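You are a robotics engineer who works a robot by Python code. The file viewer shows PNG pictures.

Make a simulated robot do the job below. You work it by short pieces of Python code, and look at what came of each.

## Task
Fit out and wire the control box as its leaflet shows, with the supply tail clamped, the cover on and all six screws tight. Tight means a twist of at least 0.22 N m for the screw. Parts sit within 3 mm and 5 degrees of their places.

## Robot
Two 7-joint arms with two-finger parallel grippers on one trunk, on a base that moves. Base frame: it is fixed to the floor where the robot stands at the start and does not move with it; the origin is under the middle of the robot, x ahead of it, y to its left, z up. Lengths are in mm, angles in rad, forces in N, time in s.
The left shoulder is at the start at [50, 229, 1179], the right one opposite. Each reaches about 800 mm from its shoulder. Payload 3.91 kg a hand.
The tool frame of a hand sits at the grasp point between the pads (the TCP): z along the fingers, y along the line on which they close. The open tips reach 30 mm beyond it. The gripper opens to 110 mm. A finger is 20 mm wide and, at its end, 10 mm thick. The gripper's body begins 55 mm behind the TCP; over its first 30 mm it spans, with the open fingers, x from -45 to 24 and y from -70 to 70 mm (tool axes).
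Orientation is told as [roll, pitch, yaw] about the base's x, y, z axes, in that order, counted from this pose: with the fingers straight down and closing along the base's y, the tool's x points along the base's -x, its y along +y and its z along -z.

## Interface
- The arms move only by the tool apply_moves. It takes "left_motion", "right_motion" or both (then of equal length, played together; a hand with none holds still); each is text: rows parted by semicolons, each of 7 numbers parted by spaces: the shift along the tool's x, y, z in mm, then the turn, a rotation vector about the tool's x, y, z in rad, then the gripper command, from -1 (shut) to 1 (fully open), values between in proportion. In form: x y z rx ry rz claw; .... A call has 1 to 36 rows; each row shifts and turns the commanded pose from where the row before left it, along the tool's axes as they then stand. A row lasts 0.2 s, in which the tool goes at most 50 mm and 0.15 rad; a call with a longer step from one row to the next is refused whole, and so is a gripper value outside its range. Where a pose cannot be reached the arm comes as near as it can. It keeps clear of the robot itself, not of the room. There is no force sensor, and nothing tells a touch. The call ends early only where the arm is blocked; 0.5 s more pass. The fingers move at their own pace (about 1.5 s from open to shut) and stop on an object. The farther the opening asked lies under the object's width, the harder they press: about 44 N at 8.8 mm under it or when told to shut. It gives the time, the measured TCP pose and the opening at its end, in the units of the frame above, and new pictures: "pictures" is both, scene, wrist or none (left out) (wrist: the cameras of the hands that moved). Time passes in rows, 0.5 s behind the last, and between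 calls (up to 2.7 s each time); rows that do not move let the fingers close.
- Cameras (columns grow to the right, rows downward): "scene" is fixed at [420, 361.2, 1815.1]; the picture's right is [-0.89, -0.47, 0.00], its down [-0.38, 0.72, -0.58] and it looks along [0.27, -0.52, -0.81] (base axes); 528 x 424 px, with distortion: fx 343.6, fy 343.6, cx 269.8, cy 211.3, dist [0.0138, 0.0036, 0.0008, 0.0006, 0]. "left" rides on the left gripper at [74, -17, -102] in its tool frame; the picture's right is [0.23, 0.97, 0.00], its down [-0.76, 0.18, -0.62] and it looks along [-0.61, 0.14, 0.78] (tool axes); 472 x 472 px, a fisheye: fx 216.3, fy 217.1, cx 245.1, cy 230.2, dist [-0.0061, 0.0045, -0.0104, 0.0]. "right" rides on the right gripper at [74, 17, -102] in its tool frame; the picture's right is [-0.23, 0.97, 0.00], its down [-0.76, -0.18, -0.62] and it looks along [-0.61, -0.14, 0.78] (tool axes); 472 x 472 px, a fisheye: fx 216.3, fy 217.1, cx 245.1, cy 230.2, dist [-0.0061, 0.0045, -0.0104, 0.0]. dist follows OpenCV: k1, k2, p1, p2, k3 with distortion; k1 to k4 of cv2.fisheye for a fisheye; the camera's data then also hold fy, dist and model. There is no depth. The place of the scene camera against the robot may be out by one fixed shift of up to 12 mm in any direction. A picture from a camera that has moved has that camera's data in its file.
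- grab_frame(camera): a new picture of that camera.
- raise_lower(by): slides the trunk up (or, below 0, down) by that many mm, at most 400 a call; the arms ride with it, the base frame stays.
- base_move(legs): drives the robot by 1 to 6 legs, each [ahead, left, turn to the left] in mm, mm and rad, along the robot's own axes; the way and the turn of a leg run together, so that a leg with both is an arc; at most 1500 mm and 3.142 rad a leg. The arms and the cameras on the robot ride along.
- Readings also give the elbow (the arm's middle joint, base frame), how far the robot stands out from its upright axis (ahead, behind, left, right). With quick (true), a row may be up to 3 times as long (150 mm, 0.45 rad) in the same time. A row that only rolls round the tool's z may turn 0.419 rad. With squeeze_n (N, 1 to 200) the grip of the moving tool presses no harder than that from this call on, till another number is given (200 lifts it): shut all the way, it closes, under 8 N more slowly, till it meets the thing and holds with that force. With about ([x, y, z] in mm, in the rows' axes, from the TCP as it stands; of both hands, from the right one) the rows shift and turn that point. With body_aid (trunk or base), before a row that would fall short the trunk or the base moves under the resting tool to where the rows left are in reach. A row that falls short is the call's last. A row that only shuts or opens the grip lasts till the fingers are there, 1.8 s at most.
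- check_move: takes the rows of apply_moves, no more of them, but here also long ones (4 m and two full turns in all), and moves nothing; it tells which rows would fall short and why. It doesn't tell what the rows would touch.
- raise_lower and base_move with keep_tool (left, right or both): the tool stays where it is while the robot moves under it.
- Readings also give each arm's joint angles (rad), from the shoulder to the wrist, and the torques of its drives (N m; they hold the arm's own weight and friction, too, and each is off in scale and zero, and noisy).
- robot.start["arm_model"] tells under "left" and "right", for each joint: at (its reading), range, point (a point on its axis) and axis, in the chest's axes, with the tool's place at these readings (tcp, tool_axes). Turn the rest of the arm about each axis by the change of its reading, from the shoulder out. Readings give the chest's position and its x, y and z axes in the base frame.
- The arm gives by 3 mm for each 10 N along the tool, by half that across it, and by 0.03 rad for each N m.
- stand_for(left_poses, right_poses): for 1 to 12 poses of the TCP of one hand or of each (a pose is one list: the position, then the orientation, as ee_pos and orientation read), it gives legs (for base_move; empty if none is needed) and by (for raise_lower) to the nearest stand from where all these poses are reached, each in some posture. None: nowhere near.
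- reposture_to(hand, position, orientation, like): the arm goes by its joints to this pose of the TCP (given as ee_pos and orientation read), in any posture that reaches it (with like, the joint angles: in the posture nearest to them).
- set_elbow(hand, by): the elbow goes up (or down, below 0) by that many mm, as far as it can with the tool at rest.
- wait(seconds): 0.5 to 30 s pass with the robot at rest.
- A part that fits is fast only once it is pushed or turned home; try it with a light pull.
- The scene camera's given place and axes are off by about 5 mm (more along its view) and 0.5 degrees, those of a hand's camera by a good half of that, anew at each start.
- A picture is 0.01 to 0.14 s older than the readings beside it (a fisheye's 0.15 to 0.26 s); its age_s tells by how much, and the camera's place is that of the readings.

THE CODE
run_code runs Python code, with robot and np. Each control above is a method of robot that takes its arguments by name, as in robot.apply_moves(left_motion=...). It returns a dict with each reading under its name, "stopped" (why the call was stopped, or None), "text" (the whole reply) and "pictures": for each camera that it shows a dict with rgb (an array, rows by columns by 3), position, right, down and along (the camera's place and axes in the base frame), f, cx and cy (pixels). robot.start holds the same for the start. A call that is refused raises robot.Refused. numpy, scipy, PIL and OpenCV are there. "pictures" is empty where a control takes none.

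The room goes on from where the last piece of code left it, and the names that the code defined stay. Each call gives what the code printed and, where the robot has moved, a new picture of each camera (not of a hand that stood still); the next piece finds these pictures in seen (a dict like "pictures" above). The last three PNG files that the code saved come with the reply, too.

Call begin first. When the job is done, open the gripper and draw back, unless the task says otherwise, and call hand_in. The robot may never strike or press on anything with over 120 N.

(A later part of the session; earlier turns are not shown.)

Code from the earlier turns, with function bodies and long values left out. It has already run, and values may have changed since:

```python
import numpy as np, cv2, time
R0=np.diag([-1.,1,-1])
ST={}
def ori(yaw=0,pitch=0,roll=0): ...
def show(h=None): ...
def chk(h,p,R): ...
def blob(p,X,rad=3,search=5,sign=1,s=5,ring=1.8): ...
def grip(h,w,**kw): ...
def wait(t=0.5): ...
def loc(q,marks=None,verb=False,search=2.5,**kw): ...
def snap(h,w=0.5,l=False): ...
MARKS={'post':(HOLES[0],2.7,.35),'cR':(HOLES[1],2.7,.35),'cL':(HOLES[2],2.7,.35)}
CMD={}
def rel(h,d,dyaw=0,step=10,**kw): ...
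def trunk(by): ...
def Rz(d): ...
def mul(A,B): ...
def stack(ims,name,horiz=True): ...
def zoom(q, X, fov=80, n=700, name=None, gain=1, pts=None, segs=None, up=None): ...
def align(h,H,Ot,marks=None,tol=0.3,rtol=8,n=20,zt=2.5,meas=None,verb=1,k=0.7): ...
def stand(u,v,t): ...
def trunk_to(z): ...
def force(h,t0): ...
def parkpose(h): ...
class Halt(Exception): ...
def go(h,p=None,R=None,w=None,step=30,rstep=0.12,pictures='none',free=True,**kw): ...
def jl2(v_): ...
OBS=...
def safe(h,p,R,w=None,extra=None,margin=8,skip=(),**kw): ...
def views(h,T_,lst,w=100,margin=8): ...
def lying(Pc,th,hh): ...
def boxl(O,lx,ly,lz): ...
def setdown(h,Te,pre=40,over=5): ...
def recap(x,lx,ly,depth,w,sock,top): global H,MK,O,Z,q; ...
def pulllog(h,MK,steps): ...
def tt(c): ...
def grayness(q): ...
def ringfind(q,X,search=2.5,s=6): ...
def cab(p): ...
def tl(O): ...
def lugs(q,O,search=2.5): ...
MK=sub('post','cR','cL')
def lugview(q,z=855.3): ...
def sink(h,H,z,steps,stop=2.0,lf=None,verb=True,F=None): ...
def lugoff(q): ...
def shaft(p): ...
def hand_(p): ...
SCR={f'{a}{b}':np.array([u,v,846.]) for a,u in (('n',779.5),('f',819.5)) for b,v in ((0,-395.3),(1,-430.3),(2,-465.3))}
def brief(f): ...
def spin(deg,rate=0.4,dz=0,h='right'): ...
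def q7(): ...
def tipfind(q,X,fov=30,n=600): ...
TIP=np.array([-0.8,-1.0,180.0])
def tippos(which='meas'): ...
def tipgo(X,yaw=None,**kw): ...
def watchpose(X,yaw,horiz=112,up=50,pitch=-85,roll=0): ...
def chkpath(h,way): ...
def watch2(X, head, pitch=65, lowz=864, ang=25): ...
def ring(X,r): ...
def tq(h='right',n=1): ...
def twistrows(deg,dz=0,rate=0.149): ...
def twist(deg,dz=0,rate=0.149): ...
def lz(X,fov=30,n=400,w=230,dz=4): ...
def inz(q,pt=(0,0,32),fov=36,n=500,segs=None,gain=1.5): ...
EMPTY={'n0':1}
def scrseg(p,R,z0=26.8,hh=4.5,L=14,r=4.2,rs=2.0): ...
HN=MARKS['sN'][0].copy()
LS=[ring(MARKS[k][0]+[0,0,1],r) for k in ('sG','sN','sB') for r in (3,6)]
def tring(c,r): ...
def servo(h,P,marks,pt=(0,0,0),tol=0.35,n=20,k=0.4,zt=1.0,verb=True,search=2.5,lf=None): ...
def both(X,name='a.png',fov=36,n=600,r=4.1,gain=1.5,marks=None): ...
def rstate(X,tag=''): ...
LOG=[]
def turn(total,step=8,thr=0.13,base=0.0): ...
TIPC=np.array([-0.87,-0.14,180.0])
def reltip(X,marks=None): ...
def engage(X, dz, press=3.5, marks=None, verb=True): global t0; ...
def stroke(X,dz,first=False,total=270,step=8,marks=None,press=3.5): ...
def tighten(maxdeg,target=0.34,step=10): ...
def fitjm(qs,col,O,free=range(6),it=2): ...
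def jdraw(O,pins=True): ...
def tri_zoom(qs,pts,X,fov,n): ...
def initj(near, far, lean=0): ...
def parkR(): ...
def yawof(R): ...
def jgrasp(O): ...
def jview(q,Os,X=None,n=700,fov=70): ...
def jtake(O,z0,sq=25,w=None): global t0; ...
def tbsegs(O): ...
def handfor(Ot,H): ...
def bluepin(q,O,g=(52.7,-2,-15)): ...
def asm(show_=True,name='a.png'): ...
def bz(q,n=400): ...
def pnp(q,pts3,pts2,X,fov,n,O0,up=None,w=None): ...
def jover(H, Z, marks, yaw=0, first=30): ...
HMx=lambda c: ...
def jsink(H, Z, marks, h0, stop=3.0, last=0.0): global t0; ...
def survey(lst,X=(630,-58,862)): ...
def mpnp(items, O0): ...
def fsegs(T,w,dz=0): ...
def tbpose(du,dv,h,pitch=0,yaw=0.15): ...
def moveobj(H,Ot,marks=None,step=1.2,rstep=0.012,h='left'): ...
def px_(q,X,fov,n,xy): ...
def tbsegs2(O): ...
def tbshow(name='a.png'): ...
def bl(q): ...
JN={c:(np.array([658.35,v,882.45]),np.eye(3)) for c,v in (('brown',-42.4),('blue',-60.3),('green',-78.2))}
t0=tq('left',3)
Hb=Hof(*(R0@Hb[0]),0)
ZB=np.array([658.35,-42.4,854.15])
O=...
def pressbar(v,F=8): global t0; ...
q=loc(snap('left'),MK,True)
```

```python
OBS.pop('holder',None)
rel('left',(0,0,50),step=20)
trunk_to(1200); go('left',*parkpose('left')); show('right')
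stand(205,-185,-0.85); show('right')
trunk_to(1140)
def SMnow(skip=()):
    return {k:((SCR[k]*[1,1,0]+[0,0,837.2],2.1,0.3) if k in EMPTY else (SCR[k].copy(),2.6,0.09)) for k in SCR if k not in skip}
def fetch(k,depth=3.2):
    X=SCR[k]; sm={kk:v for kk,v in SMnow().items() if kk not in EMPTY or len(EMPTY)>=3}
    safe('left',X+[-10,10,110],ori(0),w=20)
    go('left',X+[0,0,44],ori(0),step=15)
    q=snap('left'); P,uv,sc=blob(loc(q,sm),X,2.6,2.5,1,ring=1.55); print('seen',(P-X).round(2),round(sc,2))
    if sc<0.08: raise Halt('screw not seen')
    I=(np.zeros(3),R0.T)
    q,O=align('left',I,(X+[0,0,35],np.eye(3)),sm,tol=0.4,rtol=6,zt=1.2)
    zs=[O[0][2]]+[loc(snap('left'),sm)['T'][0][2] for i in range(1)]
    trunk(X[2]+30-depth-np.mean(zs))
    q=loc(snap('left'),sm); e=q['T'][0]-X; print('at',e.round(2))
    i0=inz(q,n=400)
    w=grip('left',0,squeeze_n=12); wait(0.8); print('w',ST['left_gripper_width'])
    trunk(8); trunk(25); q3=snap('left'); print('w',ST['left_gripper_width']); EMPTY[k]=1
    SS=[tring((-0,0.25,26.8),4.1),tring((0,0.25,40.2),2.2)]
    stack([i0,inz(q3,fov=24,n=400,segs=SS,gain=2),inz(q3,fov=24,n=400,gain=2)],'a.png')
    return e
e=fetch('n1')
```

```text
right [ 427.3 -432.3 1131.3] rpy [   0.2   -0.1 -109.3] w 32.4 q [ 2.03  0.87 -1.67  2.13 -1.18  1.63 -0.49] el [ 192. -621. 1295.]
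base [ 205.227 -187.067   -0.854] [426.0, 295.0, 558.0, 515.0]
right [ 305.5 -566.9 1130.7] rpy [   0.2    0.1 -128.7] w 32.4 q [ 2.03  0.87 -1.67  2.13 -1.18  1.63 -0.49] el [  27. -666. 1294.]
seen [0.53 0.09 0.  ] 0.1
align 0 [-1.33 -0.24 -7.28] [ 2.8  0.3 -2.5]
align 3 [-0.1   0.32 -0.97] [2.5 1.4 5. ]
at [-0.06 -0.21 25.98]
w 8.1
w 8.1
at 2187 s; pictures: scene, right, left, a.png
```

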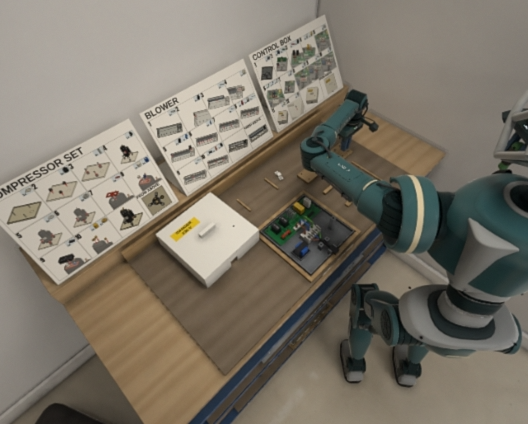

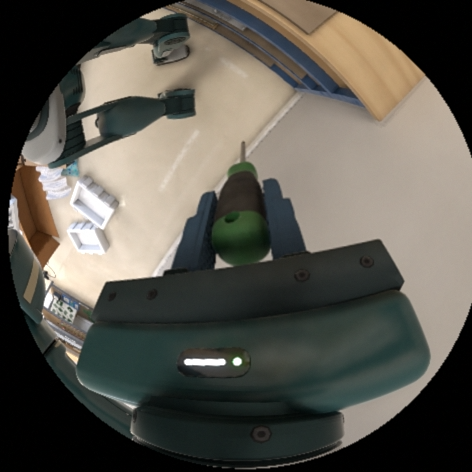

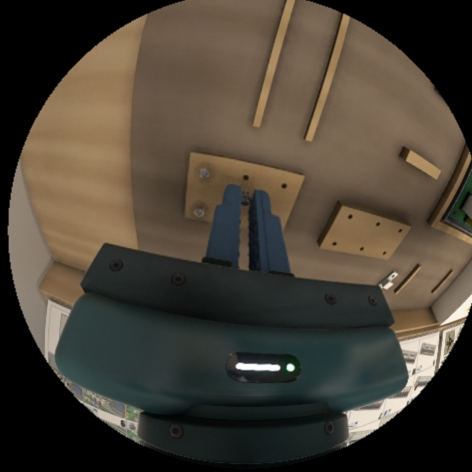

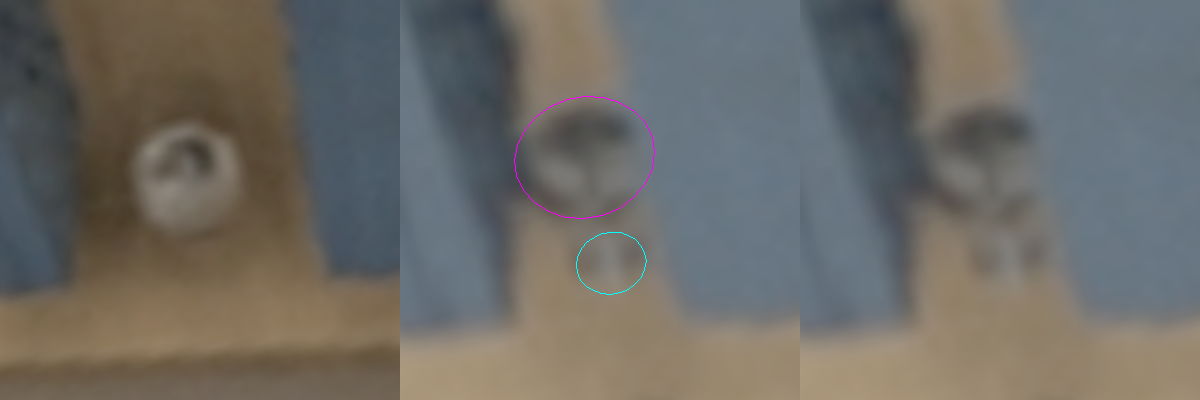

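```python
def sover(H0,tipz,key=None,marks=None,hi=36,lo=4,yaw=0,rad=2.4):
    marks=MK if marks is None else marks
    ST_=np.array([0,0.27,tipz]); Hs=(ST_,R0.T)
    go('left',H0+[0,0,tipz+hi+45],ori(yaw)); go('left',H0+[0,0,tipz+hi],ori(yaw),step=12)
    q=loc(snap('left'),marks,True)
    P,uv,sc=blob(q,H0+[0,0,0.4],rad,2,1); print('hole',(P-H0).round(2),round(sc,2))
    i0=zoom(q,H0,fov=50,n=600,gain=1.6,segs=[ring(H0+[0,0,0.4],rad)])
    if sc<0.25 or np.hypot(*(P-H0)[:2])>1.2: i0.save('a.png'); raise Halt('hole odd')
    Ht=np.r_[(H0+0.7*(P-H0))[:2],H0[2]]
    q,O=align('left',Hs,(Ht+[0,0,hi-2],Rz(yaw)),marks,tol=0.6,rtol=8)
    trunk(Ht[2]+lo-O[0][2])
    q,O=align('left',Hs,(Ht+[0,0,lo],Rz(yaw)),marks,tol=0.22,rtol=8,zt=1.5,n=30)
    print('tip',(O[0]-Ht).round(2))
    stack([i0,zoom(q,H0,fov=50,n=600,gain=1.8,segs=[ring(Ht,2.5),ring(O[0],2.2)])],'a.png')
    return Ht,Hs,O
def sdrop(Ht,Hs,O,marks=None,steps=(1.6,0.6,-0.4,-1.2,-2.0),stop=2.0,wopen=12):
    global t0
    marks=MK if marks is None else marks
    if np.abs((O[0]-Ht)[:2]).max()>0.4: raise Halt('not aligned')
    z=O[0][2]-Ht[2]; trunk(2.6-z); z=2.6; t0=tq('left',3); ims=[]
    for zt_ in steps:
        trunk(zt_-z); z=zt_
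        q=loc(snap('left'),marks); P=mul(q['T'],Hs)[0]-Ht; f=force('left',t0); print(zt_,P.round(2),f.round(1))
        ims.append(inz(q,fov=30,n=400,gain=2).crop((70,0,330,400)))
        if f[2]>stop: break
    return P,ims
trunk_to(1200)
go('left',(730,-330,1000),ori(0))
print(chk('left',(622,-78,980),ori(0)),chk('left',(622,-42,895),ori(0)))
```

```text
left hand would fall short: row 4 (row 4: joint 4 at its end (1 is at the shoulder); short by 23.0 mm and 0.0 rad; the last pose is in reach with the trunk moved by 50.0 mm; with body_aid the robot looks for a place from which the rows are in reach) every row is in reach
at 2190 s; pictures: scene, right, left
```

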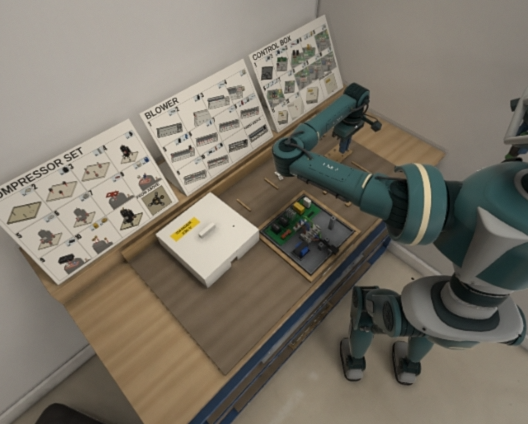

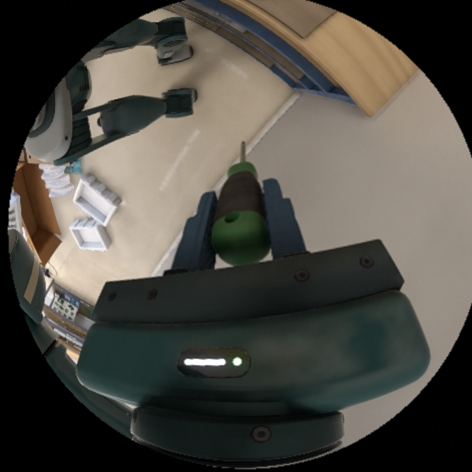

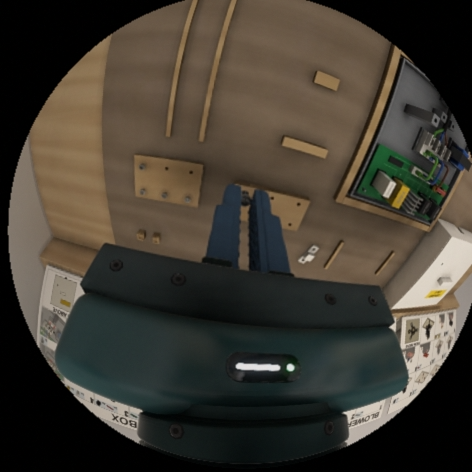

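```python
go('left',*parkpose('left'))
stand(205,-90,-0.4); show('left')
Ht,Hs,O=sover(MARKS['sG'][0],39.9)
```

```text
base [201.468 -86.042  -0.397] [428.0, 295.0, 557.0, 514.0]
left [ 650.9   -4.8 1069.8] rpy [  0.1  -0.1 -22.8] w 8.1 q [ 1.46  1.06 -1.22  2.1  -1.49  1.82 -2.1 ] el [ 592.  281. 1183.]
loc ['post', 'cR', 'cL'] [ 0.79  0.8  -0.84 -0.45  0.11  1.26] res 0.18
hole [0.32 0.01 0.4 ] 0.49
align 0 [-1.55 -1.15 -1.66] [-3.6  0.2 -1.1]
align 1 [ 0.62 -0.47 -0.81] [-3.7  0.9 -2.4]
align 0 [ 0.6  -0.31 -0.16] [-3.1 -0.3 -1.3]
align 1 [-0.09  0.22 -0.21] [-4.1  0.8 -2. ]
tip [ 0.09 -0.22  4.21]
at 2202 s; pictures: scene, right, left, a.png
```

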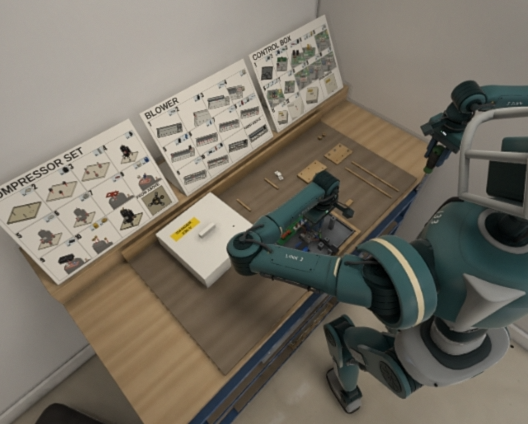

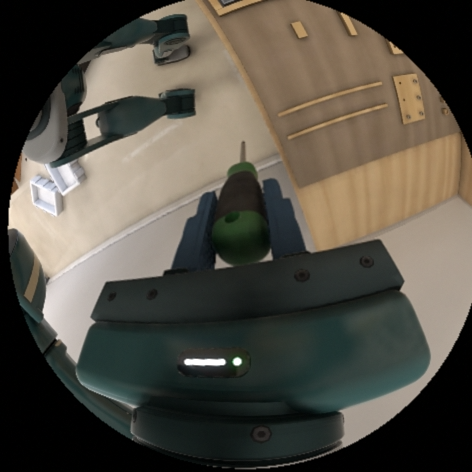

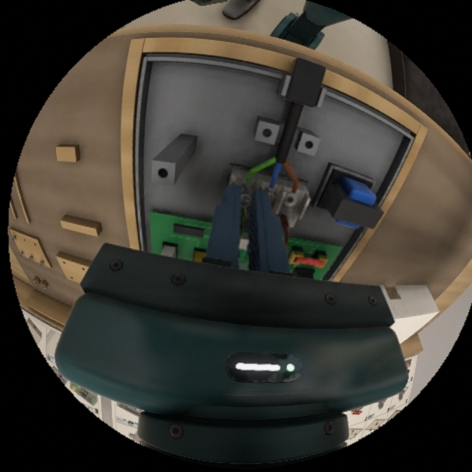

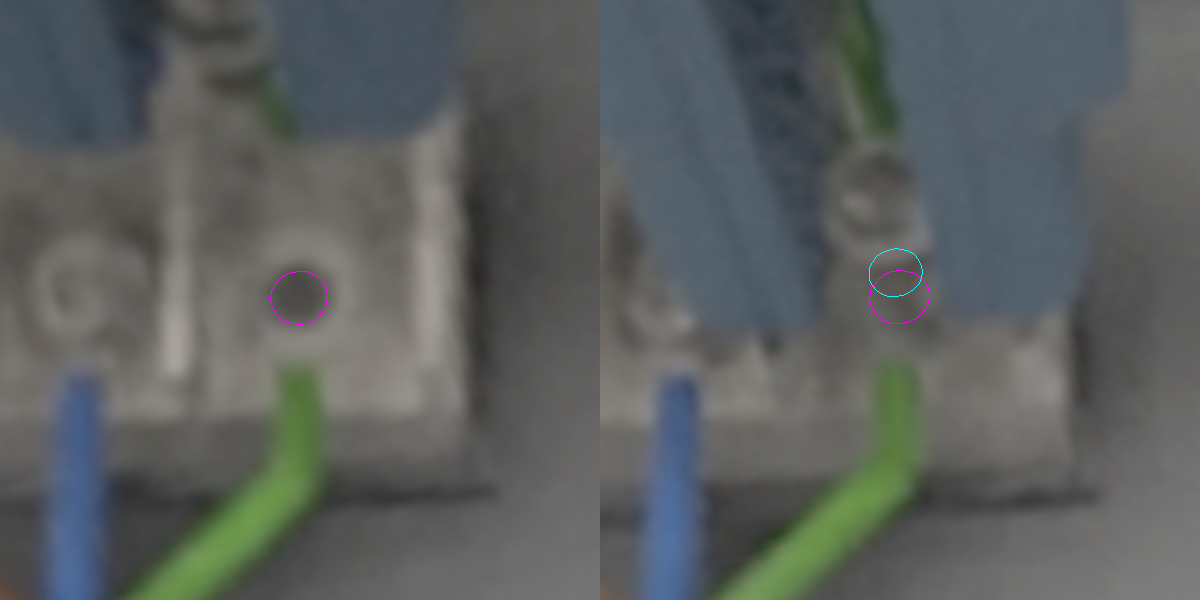

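```python
P,ims=sdrop(Ht,Hs,O,steps=(1.6,0.6,-0.2,-1.0,-1.6))
if P[2]<0.5 and np.abs(P[:2]).max()<0.5:
    trunk(0.5); grip('left',12); wait(0.5); ims.append(inz(snap('left'),fov=30,n=400,gain=2).crop((70,0,330,400)))
    trunk(12); trunk(28); q=loc(snap('left'),MK)
    zoom(q,HN,fov=70,n=700,gain=1.6,segs=[ring(Ht+[0,0,8],4.1)]+[jdraw(O_) for O_ in JN.values()],name='b.png')
stack(ims,'a.png'); HG_=Ht
```

```text
1.6 [ 0.23 -0.48  0.71] [ 0.2 -0.  -0.2]
0.6 [ 0.15 -0.56  0.8 ] [-0.1  0.4  1.5]
-0.2 [ 0.09 -0.48 -0.16] [0.2 0.  0.4]
-1.0 [ 0.14 -0.6  -0.49] [0.5 0.  1.9]
-1.6 [ 0.13 -0.63 -0.44] [ 1.4 -0.8  4. ]
at 2209 s; pictures: scene, right, left, a.png
```

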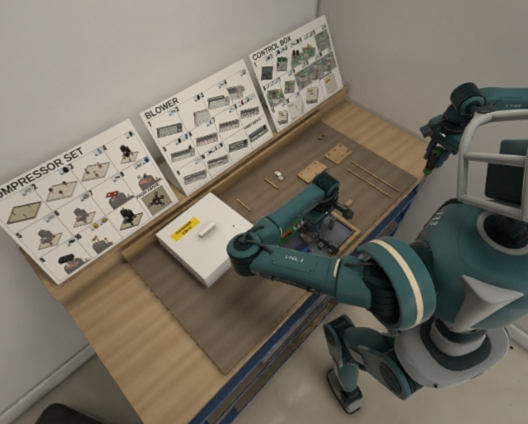

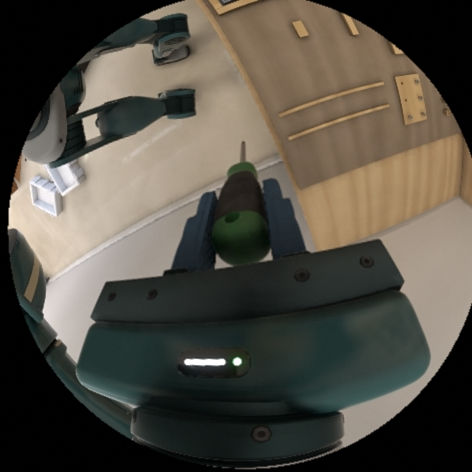

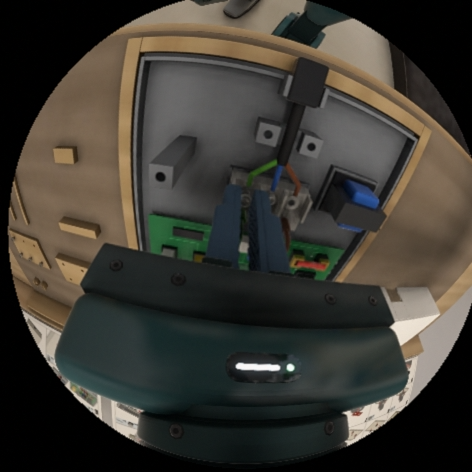

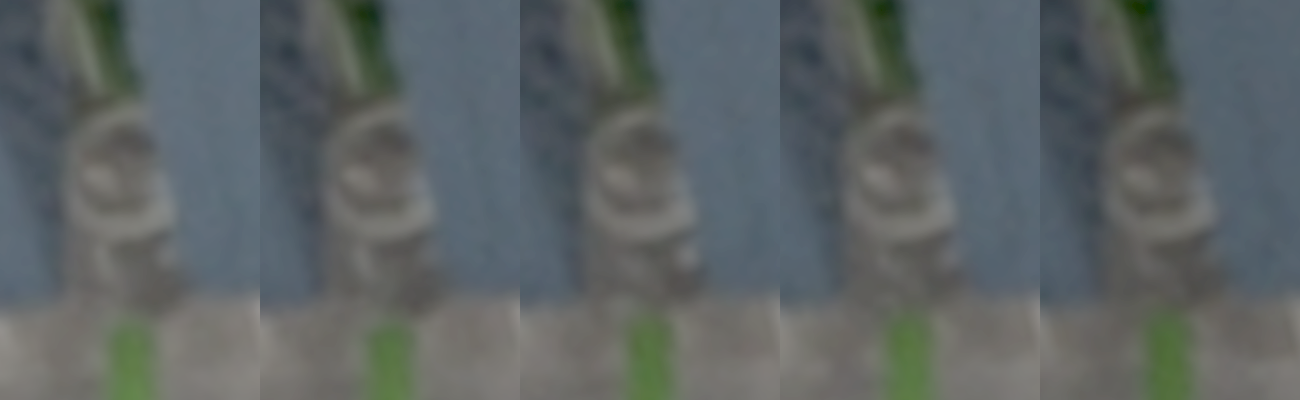

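```python
def srelease(Ht,up=1.2,name='b.png',marks=None):
    marks=MK if marks is None else marks
    ims=[inz(snap('left'),fov=30,n=400,gain=2).crop((50,0,350,400))]
    trunk(up); grip('left',12); wait(0.5); ims.append(inz(snap('left'),fov=30,n=400,gain=2).crop((50,0,350,400)))
    stack(ims,'a.png')
srelease(Ht)
```

```text
at 2211 s; pictures: scene, left, a.png
```

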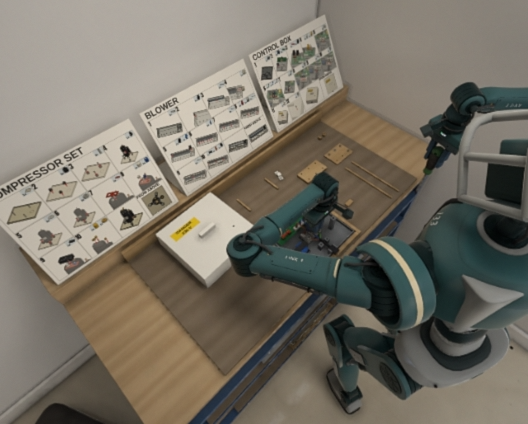

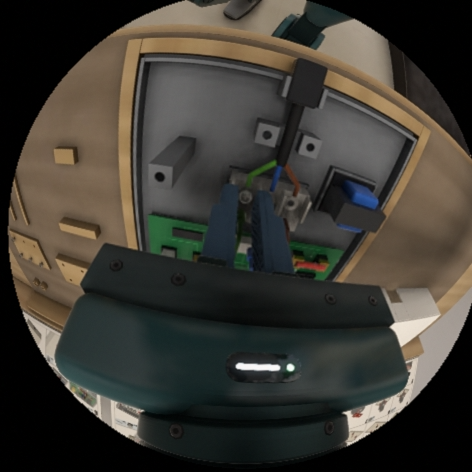

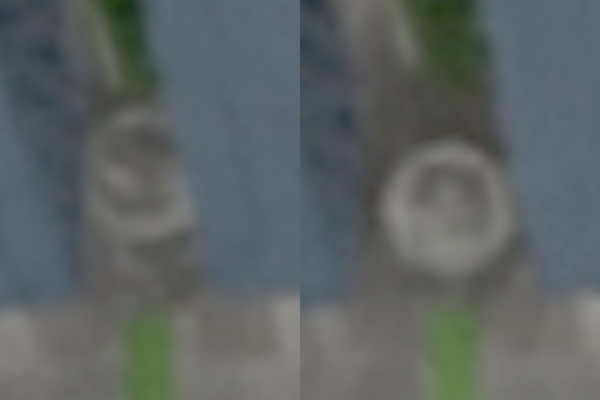

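```python
trunk(12); trunk(28); q=loc(snap('left'),MK)
zoom(q,HN,fov=70,n=700,gain=1.6,segs=[ring(Ht+[0,0,8],4.1)]+[jdraw(O_) for O_ in JN.values()],name='b.png')
def tostand(u,v,t):
    trunk_to(1200); go('left',*parkpose('left')); stand(u,v,t)
rel('left',(0,0,50),step=20)
tostand(205,-185,-0.85); trunk_to(1140)
e=fetch('n2',depth=2.9)
```

```text
base [ 206.385 -186.404   -0.848] [424.0, 295.0, 559.0, 514.0]
seen [ 0.03 -0.08  0.  ] 0.23
align 0 [ -1.09   0.87 -11.48] [ 0.9  0.3 -1.9]
align: large error [ -1.088   0.871 -11.476]
Traceback (most recent call last):
  File "code224", line 7, in <module>
    e=fetch('n2',depth=2.9)
  File "code219", line 16, in fetch
    zs=[O[0][2]]+[loc(snap('left'),sm)['T'][0][2] for i in range(1)]
        ~^^^
TypeError: 'NoneType' object is not subscriptable
at 2226 s; pictures: scene, right, left, b.png
```

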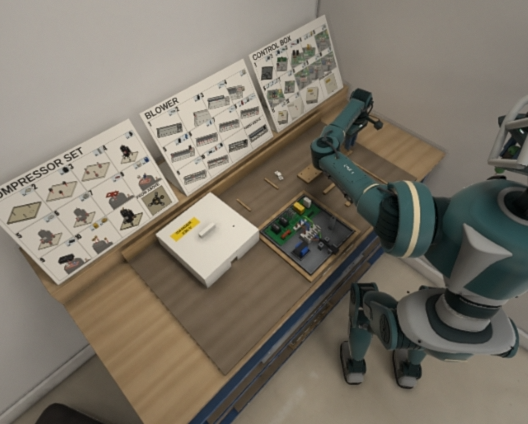

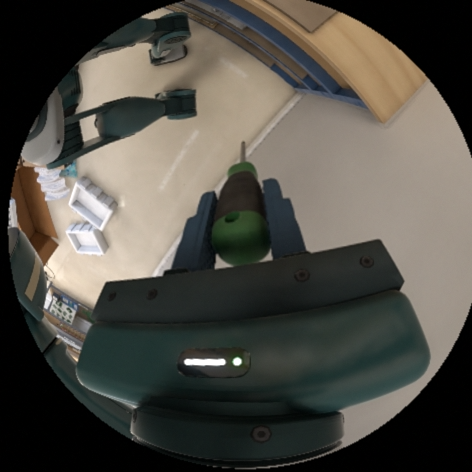

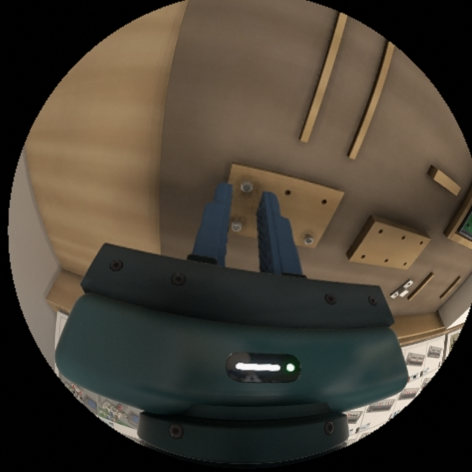

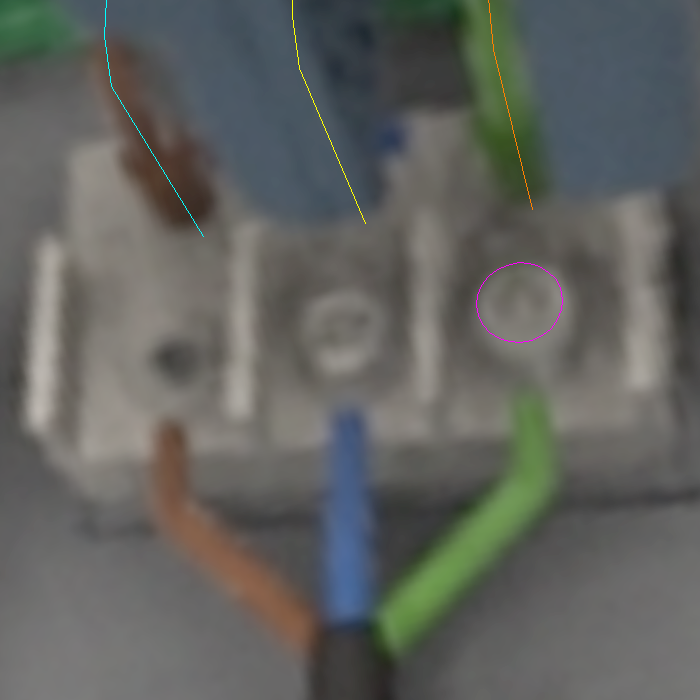

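```python
def fetch(k,depth=3.0,there=False):
    X=SCR[k]; sm=SMnow()
    if not there:
        safe('left',X+[-10,10,110],ori(0),w=20)
        go('left',X+[0,0,48],ori(0),step=15)
    go('left',X+[0,0,37],ori(0),step=8)
    q=loc(snap('left'),sm,True); P,uv,sc=blob(q,X,2.6,2.5,1,ring=1.55); print('seen',(P-X).round(2),round(sc,2))
    if sc<0.08: raise Halt('screw not seen')
    I=(np.zeros(3),R0.T)
    q,O=align('left',I,(X+[0,0,35],np.eye(3)),sm,tol=0.4,rtol=6,zt=1.2)
    zs=[O[0][2]]+[loc(snap('left'),sm)['T'][0][2] for i in range(1)]
    trunk(X[2]+30-depth-np.mean(zs))
    q=loc(snap('left'),sm); e=q['T'][0]-X; print('at',e.round(2))
    i0=inz(q,n=400)
    w=grip('left',0,squeeze_n=12); wait(0.8); print('w',ST['left_gripper_width'])
    trunk(8); trunk(25); q3=snap('left'); print('w',ST['left_gripper_width']); EMPTY[k]=1
    SS=[tring((-0,0.25,26.8),4.1),tring((0,0.25,40.2),2.2)]
    stack([i0,inz(q3,fov=24,n=400,segs=SS,gain=2),inz(q3,fov=24,n=400,gain=2)],'a.png')
    return e
e=fetch('n2',depth=2.9,there=True)
```

```text
loc ['n0', 'n1', 'n2', 'f0', 'f2'] [ 0.91 -0.13 -0.14 -0.57 -0.    0.25] res 0.37
seen [-0.23 -0.07  0.  ] 0.23
align 0 [-1.18  0.14 -3.09] [ 2.1 -0.3  0.5]
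align 7 [ 0.51 -0.04 -0.12] [ 1.5 -1.1 -1.8]
at [-1.07 -0.31 27.31]
w 7.6
w 7.6
at 2240 s; pictures: scene, right, left, a.png
```

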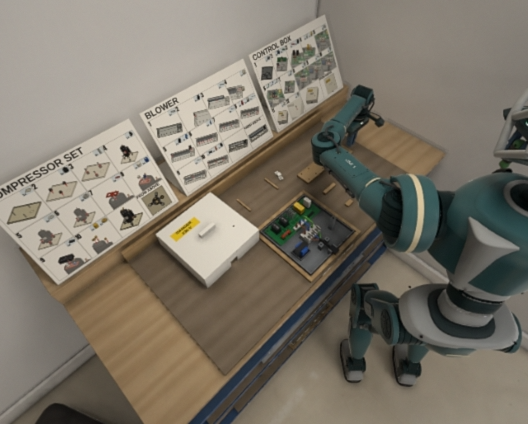

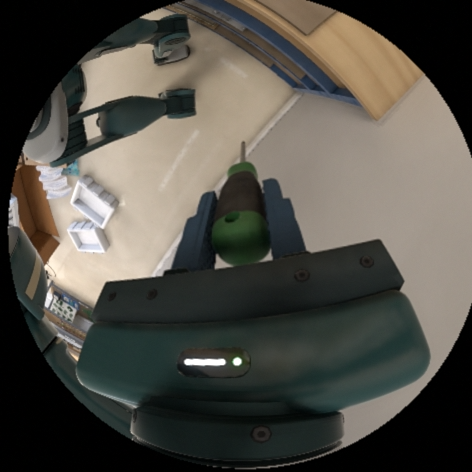

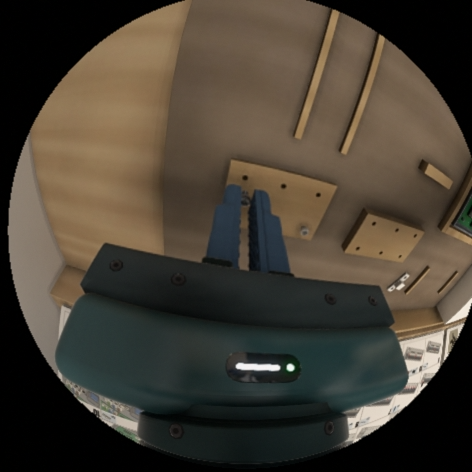

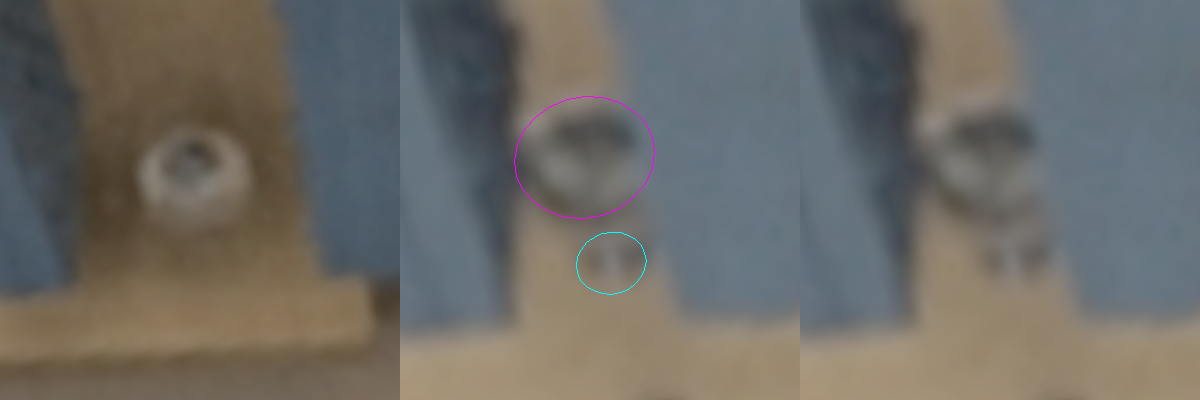

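```python
def sover(H0,ST_,marks=None,hi=36,lo=4,yaw=0,rad=2.4,dzb=0.4):
    marks=MK if marks is None else marks
    ST_=np.array(ST_,float); tipz=ST_[2]; Hs=(ST_,R0.T)
    go('left',H0+[0,0,tipz+hi+45],ori(yaw)); go('left',H0+[0,0,tipz+hi],ori(yaw),step=12)
    q=loc(snap('left'),marks,True)
    P,uv,sc=blob(q,H0+[0,0,dzb],rad,2,1); print('hole',(P-H0).round(2),round(sc,2))
    i0=zoom(q,H0,fov=50,n=600,gain=1.6,segs=[ring(H0+[0,0,dzb],rad)])
    if sc<0.25 or np.hypot(*(P-H0)[:2])>1.2: i0.save('a.png'); raise Halt('hole odd')
    Ht=np.r_[(H0+0.7*(P-H0))[:2],H0[2]]
    q,O=align('left',Hs,(Ht+[0,0,hi-2],Rz(yaw)),marks,tol=0.6,rtol=8)
    trunk(Ht[2]+lo-O[0][2])
    q,O=align('left',Hs,(Ht+[0,0,lo],Rz(yaw)),marks,tol=0.2,rtol=8,zt=1.5,n=30)
    print('tip',(O[0]-Ht).round(2))
    stack([i0,zoom(q,H0,fov=50,n=600,gain=1.8,segs=[ring(Ht,2.5),ring(O[0],2.2)])],'a.png')
    return Ht,Hs,O
rel('left',(0,0,70),step=25)
tostand(205,-90,-0.4)
Ht,Hs,O=sover(MARKS['sB'][0],(-0.5,0.2,40.8))
P,ims=sdrop(Ht,Hs,O,steps=(1.6,0.6,-0.4,-1.2,-2.0,-2.6)); stack(ims,'b.png')
```

```text
base [208.861 -90.808  -0.398] [430.0, 295.0, 557.0, 514.0]
loc ['post', 'cR', 'cL'] [ 0.21 -0.13 -0.85 -0.23  0.14  1.14] res 0.15
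hole [0.13 0.06 0.4 ] 0.53
align 0 [-0.51 -2.26 -1.6 ] [-3.  -0.5  0.5]
align 1 [0.09 0.02 0.64] [-3.1 -1.   1.9]
align 0 [-0.15 -0.1  -0.1 ] [-2.6 -0.1  2.3]
tip [0.15 0.1  4.1 ]
1.6 [0.22 0.06 1.63] [ 0.  -0.3 -0.3]
0.6 [0.18 0.06 0.65] [ 0.3 -0.1 -0.6]
-0.4 [ 0.15 -0.05 -0.37] [ 0.4 -0.1 -0.9]
-1.2 [ 0.18 -0.11 -1.26] [0.  0.2 0.3]
-2.0 [ 0.09 -0.1  -1.28] [-0.3 -0.3  0.3]
-2.6 [ 0.11 -0.09 -1.28] [-0.4  0.2  2. ]
at 2261 s; pictures: scene, right, left, a.png, b.png
```

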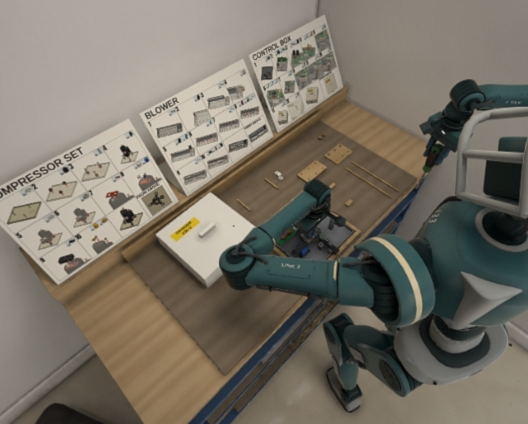

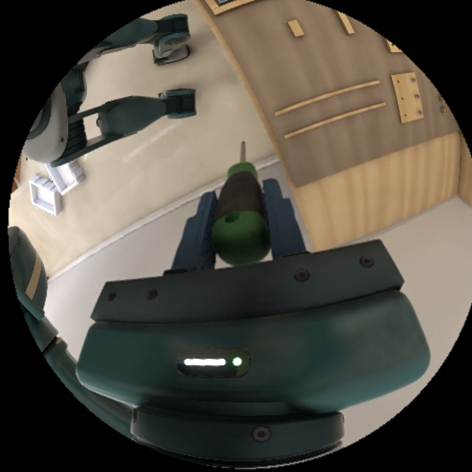

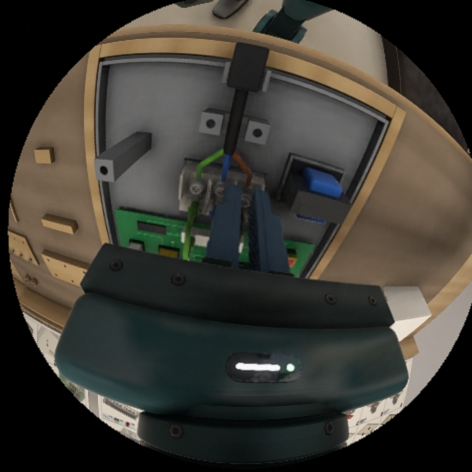

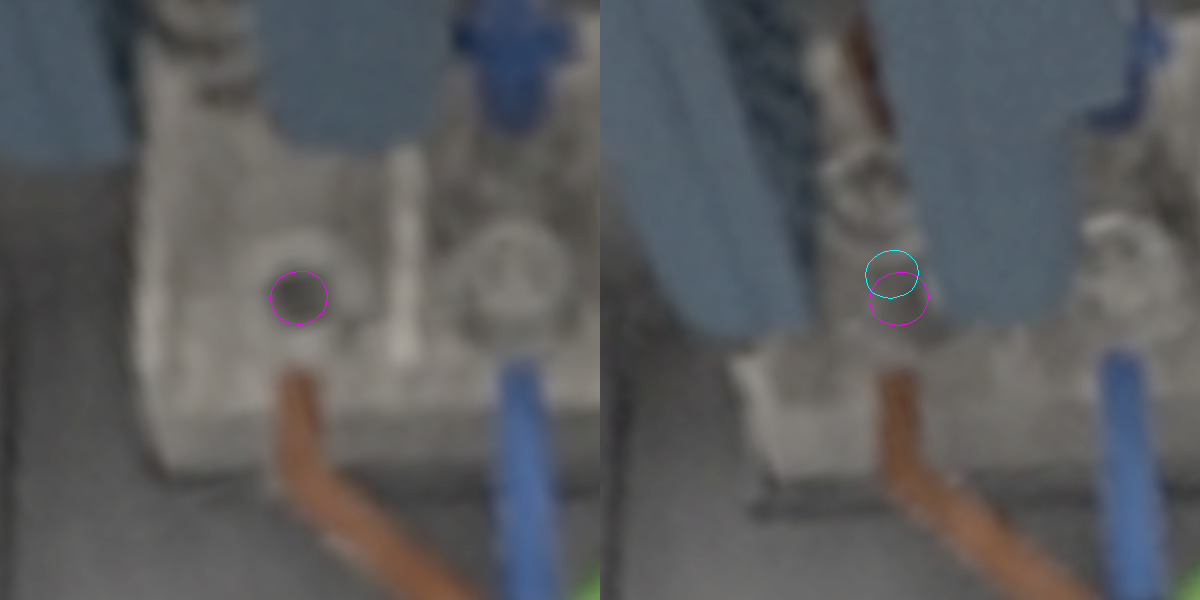

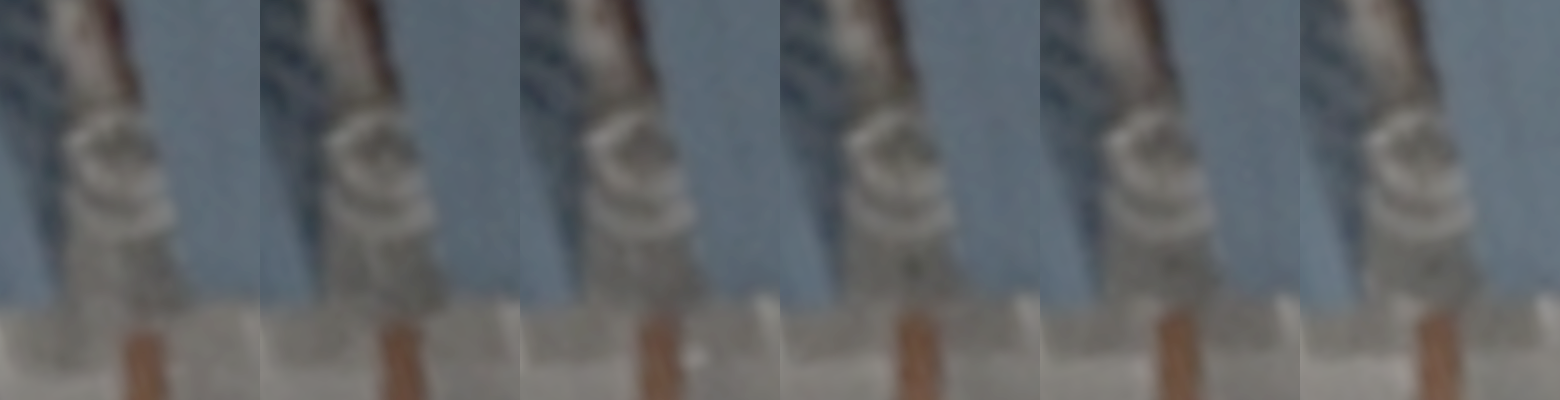

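```python
HB_=Ht
srelease(Ht,up=1.0)
trunk(12); trunk(28); q=loc(snap('left'),MK)
i0=zoom(q,HN,fov=70,n=700,gain=1.6,segs=[ring(H_+[0,0,8],4.1) for H_ in (HG_,HB_)])
rel('left',(0,0,50),step=20)
tostand(203,-60,0)
def gowatch(X,lowz=890,head=-80):
    pw,Rw=watch2(np.array(X,float),head,pitch=58,lowz=lowz,ang=20)
    safe('left',(pw[0]+10,pw[1]+40,max(1030,pw[2]+100)),ori(40),w=100)
    safe('left',pw+[0,30,50],ori(head+180,30))
    safe('left',pw,Rw)
gowatch(HN+[0,0,8])
ql=loc(snap('left'),MK,True)
stack([i0,zoom(ql,HN,fov=70,n=700,gain=1.4,up=(0,0,1),segs=[ring(H_+[0,0,8],4.1) for H_ in (HG_,HB_)])],'b.png')
```

```text
base [202.141 -60.246   0.   ] [429.0, 295.0, 558.0, 514.0]
loc ['post', 'cR', 'cL'] [ 0.8   0.21 -0.6   0.37  0.16  0.63] res 0.15
at 2278 s; pictures: scene, right, left, a.png, b.png
```

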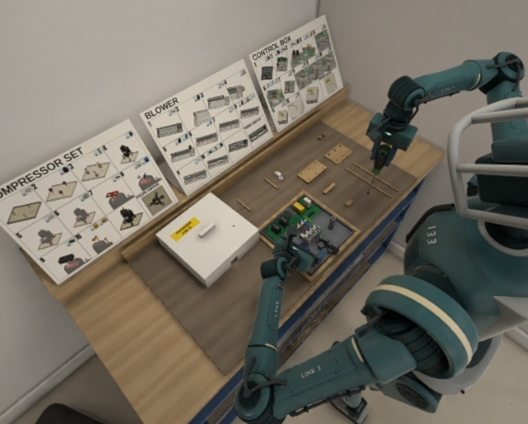

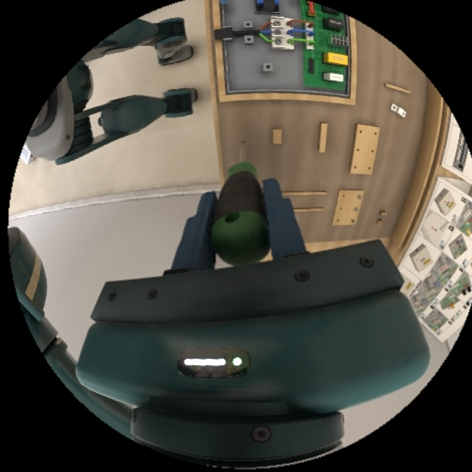

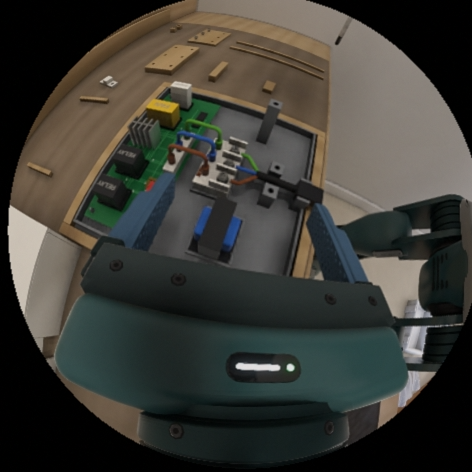

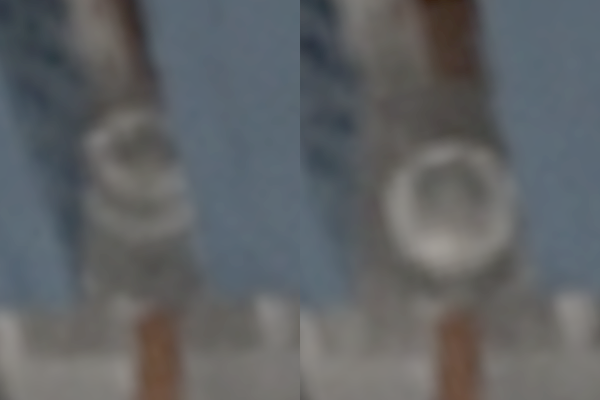

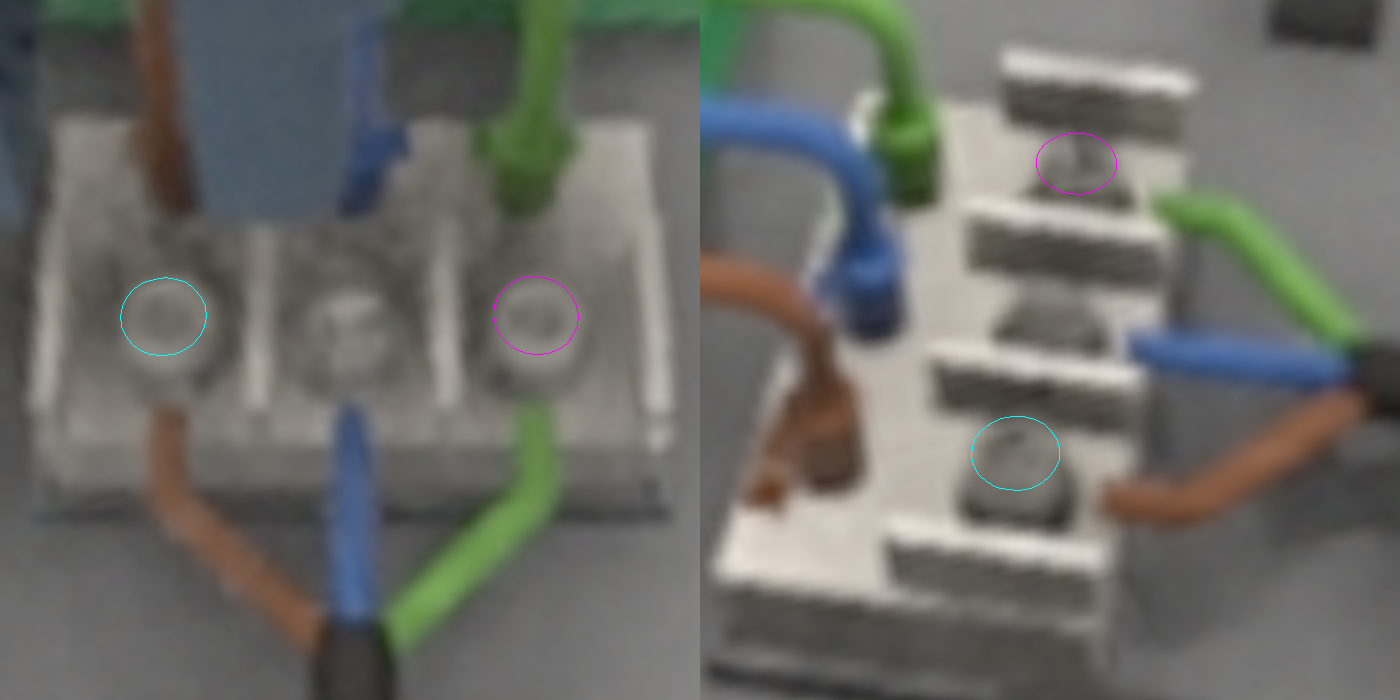

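```python
def bitout(press,back=2.0):
    # take the twist off, then the press, then lift in small steps and stop if the bit sticks
    twist(-back,rate=0.09); trunk(press-0.5); tb=tq(n=2); log=[]
    for d in (1.0,1.0,1.0,1.2,2.3):
        trunk(d); f=force('right',tb)[2]; log.append(round(f,1))
        if f<-6.5:
            print('bit sticks',log); trunk(-d); raise Halt('bit sticks')
    return log
def runin(X,marks=None,dz=-2.5,first=True,maxst=7,thr=0.085):
    marks=MK if marks is None else marks; tot=0
    for s in range(maxst):
        r,f=engage(X,dz,3.8,marks,verb=False); LOG.clear(); done=0; hit=False
        while done<270:
            twist(30); done+=30; t7=ST['right_joint torques'][6]-t0[6]; LOG.append(t7)
            if t7>thr:
                t7=tq(n=4)[6]-t0[6]; LOG[-1]=t7
                if t7>thr: hit=True; break
        tot+=done; r2=reltip(X,marks); zr=tippos()[2]-X[2]
        lg=bitout(3.8)
        print('stroke',s,'in',r.round(1),'F',f[2].round(1),'t7',np.round(LOG,2),'end',r2.round(1),'out',lg)
        dz=min(dz-0.25,0.5*(r2[2]+dz-0.6))
        if hit:
            twist(-90*int((done+0)//90)-2); return tot,dz,t7
        twist(-270)
    return tot,dz,0
def above(X,yaw=40):
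    tipgo((X[0]-10,X[1]-60,max(X[2]+60,935)),-60 if yawof(CMD['right'][1]@R0.T)<-30 else None); tipgo(X+[0,0,50],-10); twist(-10-yaw); tipgo(X+[0,0,7],None,step=10,free=False)
XG=HG_+[0.1,0,8.0]
above(XG); show('right')
q=servo('right',XG+[0,0,5],MK,pt=TIPC,tol=0.7,zt=1.5,k=0.6)
TIP_=TIP.copy()
ql=loc(snap('left'),MK); zoom(ql,XG+[0,0,4],fov=36,n=600,gain=1.4,up=(0,0,1),segs=[ring(XG,4.1),[XG,XG+[0,0,25]]],name='a.png');
```

```text
right [ 622.9  -76.4 1048.3] rpy [ 0.   0.  39.9] w 32.3 q [ 1.69  0.32 -1.6   1.72 -1.46  1.56 -2.44] el [ 549. -370. 1240.]
servo [2.51, 0.7, 0.88, 0.94, 0.84, 0.73, 0.29] [-0.24 -0.17  0.45]
at 2291 s; pictures: scene, right, a.png
```

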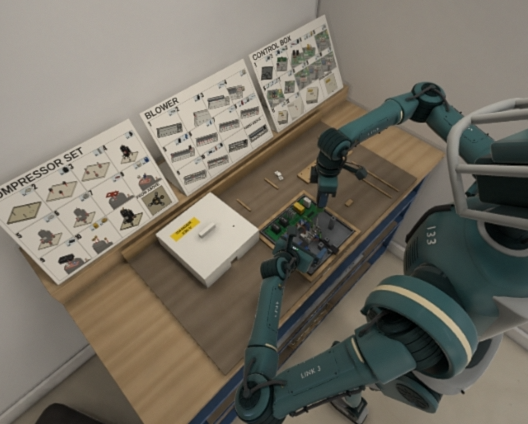

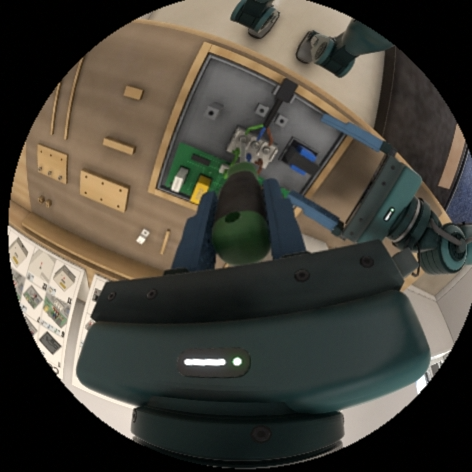

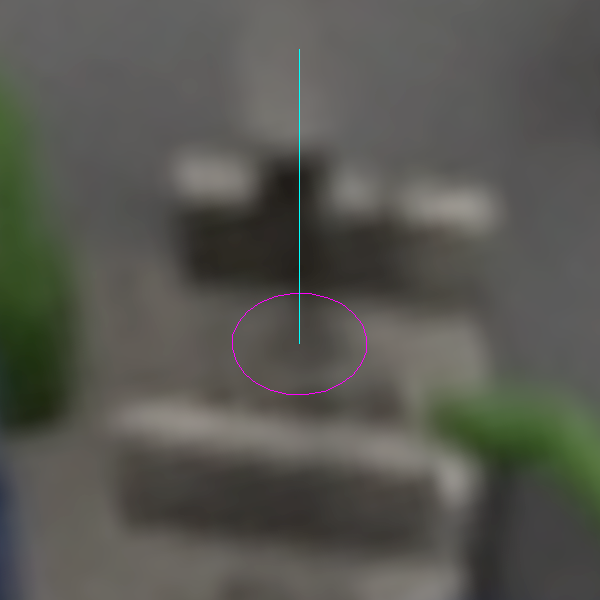

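```python
res=runin(XG); print(res,q7())
ql=loc(snap('left'),MK); zoom(ql,HN,fov=70,n=600,gain=1.4,up=(0,0,1),segs=LS,name='a.png');
```

```text
stroke 0 in [-0.  -0.2 -1.3] F 9.1 t7 [0.06 0.06 0.05 0.05 0.01 0.04 0.06 0.03 0.07] end [-0.6  0.3 -3.6] out [np.float64(0.2), np.float64(0.7), np.float64(1.4), np.float64(0.3), np.float64(-0.4)]
stroke 1 in [-0.1 -0.  -3.1] F 8.0 t7 [ 0.03  0.04  0.04  0.01  0.01  0.03  0.01 -0.06  0.04] end [-0.3 -0.  -2.9] out [np.float64(-1.4), np.float64(-1.5), np.float64(-2.1), np.float64(-2.0), np.float64(-1.6)]
stroke 2 in [-0.3 -0.1 -3.7] F 5.1 t7 [ 0.04  0.02  0.04  0.02  0.01  0.02  0.   -0.01 -0.05] end [-0.3 -0.1 -4. ] out [np.float64(-0.3), np.float64(0.4), np.float64(0.2), np.float64(0.0), np.float64(0.1)]
stroke 3 in [-0.  -0.  -3.9] F 7.0 t7 [0.04 0.02 0.02 0.06 0.02 0.03 0.02 0.01 0.01] end [-0.  -0.1 -4.2] out [np.float64(-0.9), np.float64(1.0), np.float64(-0.9), np.float64(-1.0), np.float64(-1.4)]
stroke 4 in [-0.2 -0.2 -5.2] F 6.9 t7 [ 0.05  0.05  0.05  0.01 -0.04  0.06  0.05 -0.04  0.01] end [-0.2 -0.1 -5.4] out [np.float64(-2.2), np.float64(-2.0), np.float64(-1.5), np.float64(-2.0), np.float64(-0.8)]
stroke 5 in [-0.3 -0.2 -5. ] F 4.9 t7 [0.03 0.02 0.05 0.04 0.06 0.07 0.11] end [-0.1  0.1 -5.3] out [np.float64(-0.8), np.float64(-0.5), np.float64(-0.3), np.float64(-0.0), np.float64(-0.4)]
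(1560, np.float64(-5.5726897969185485), np.float64(0.10916666666666669)) -2.164
at 2453 s; pictures: scene, right, a.png
```

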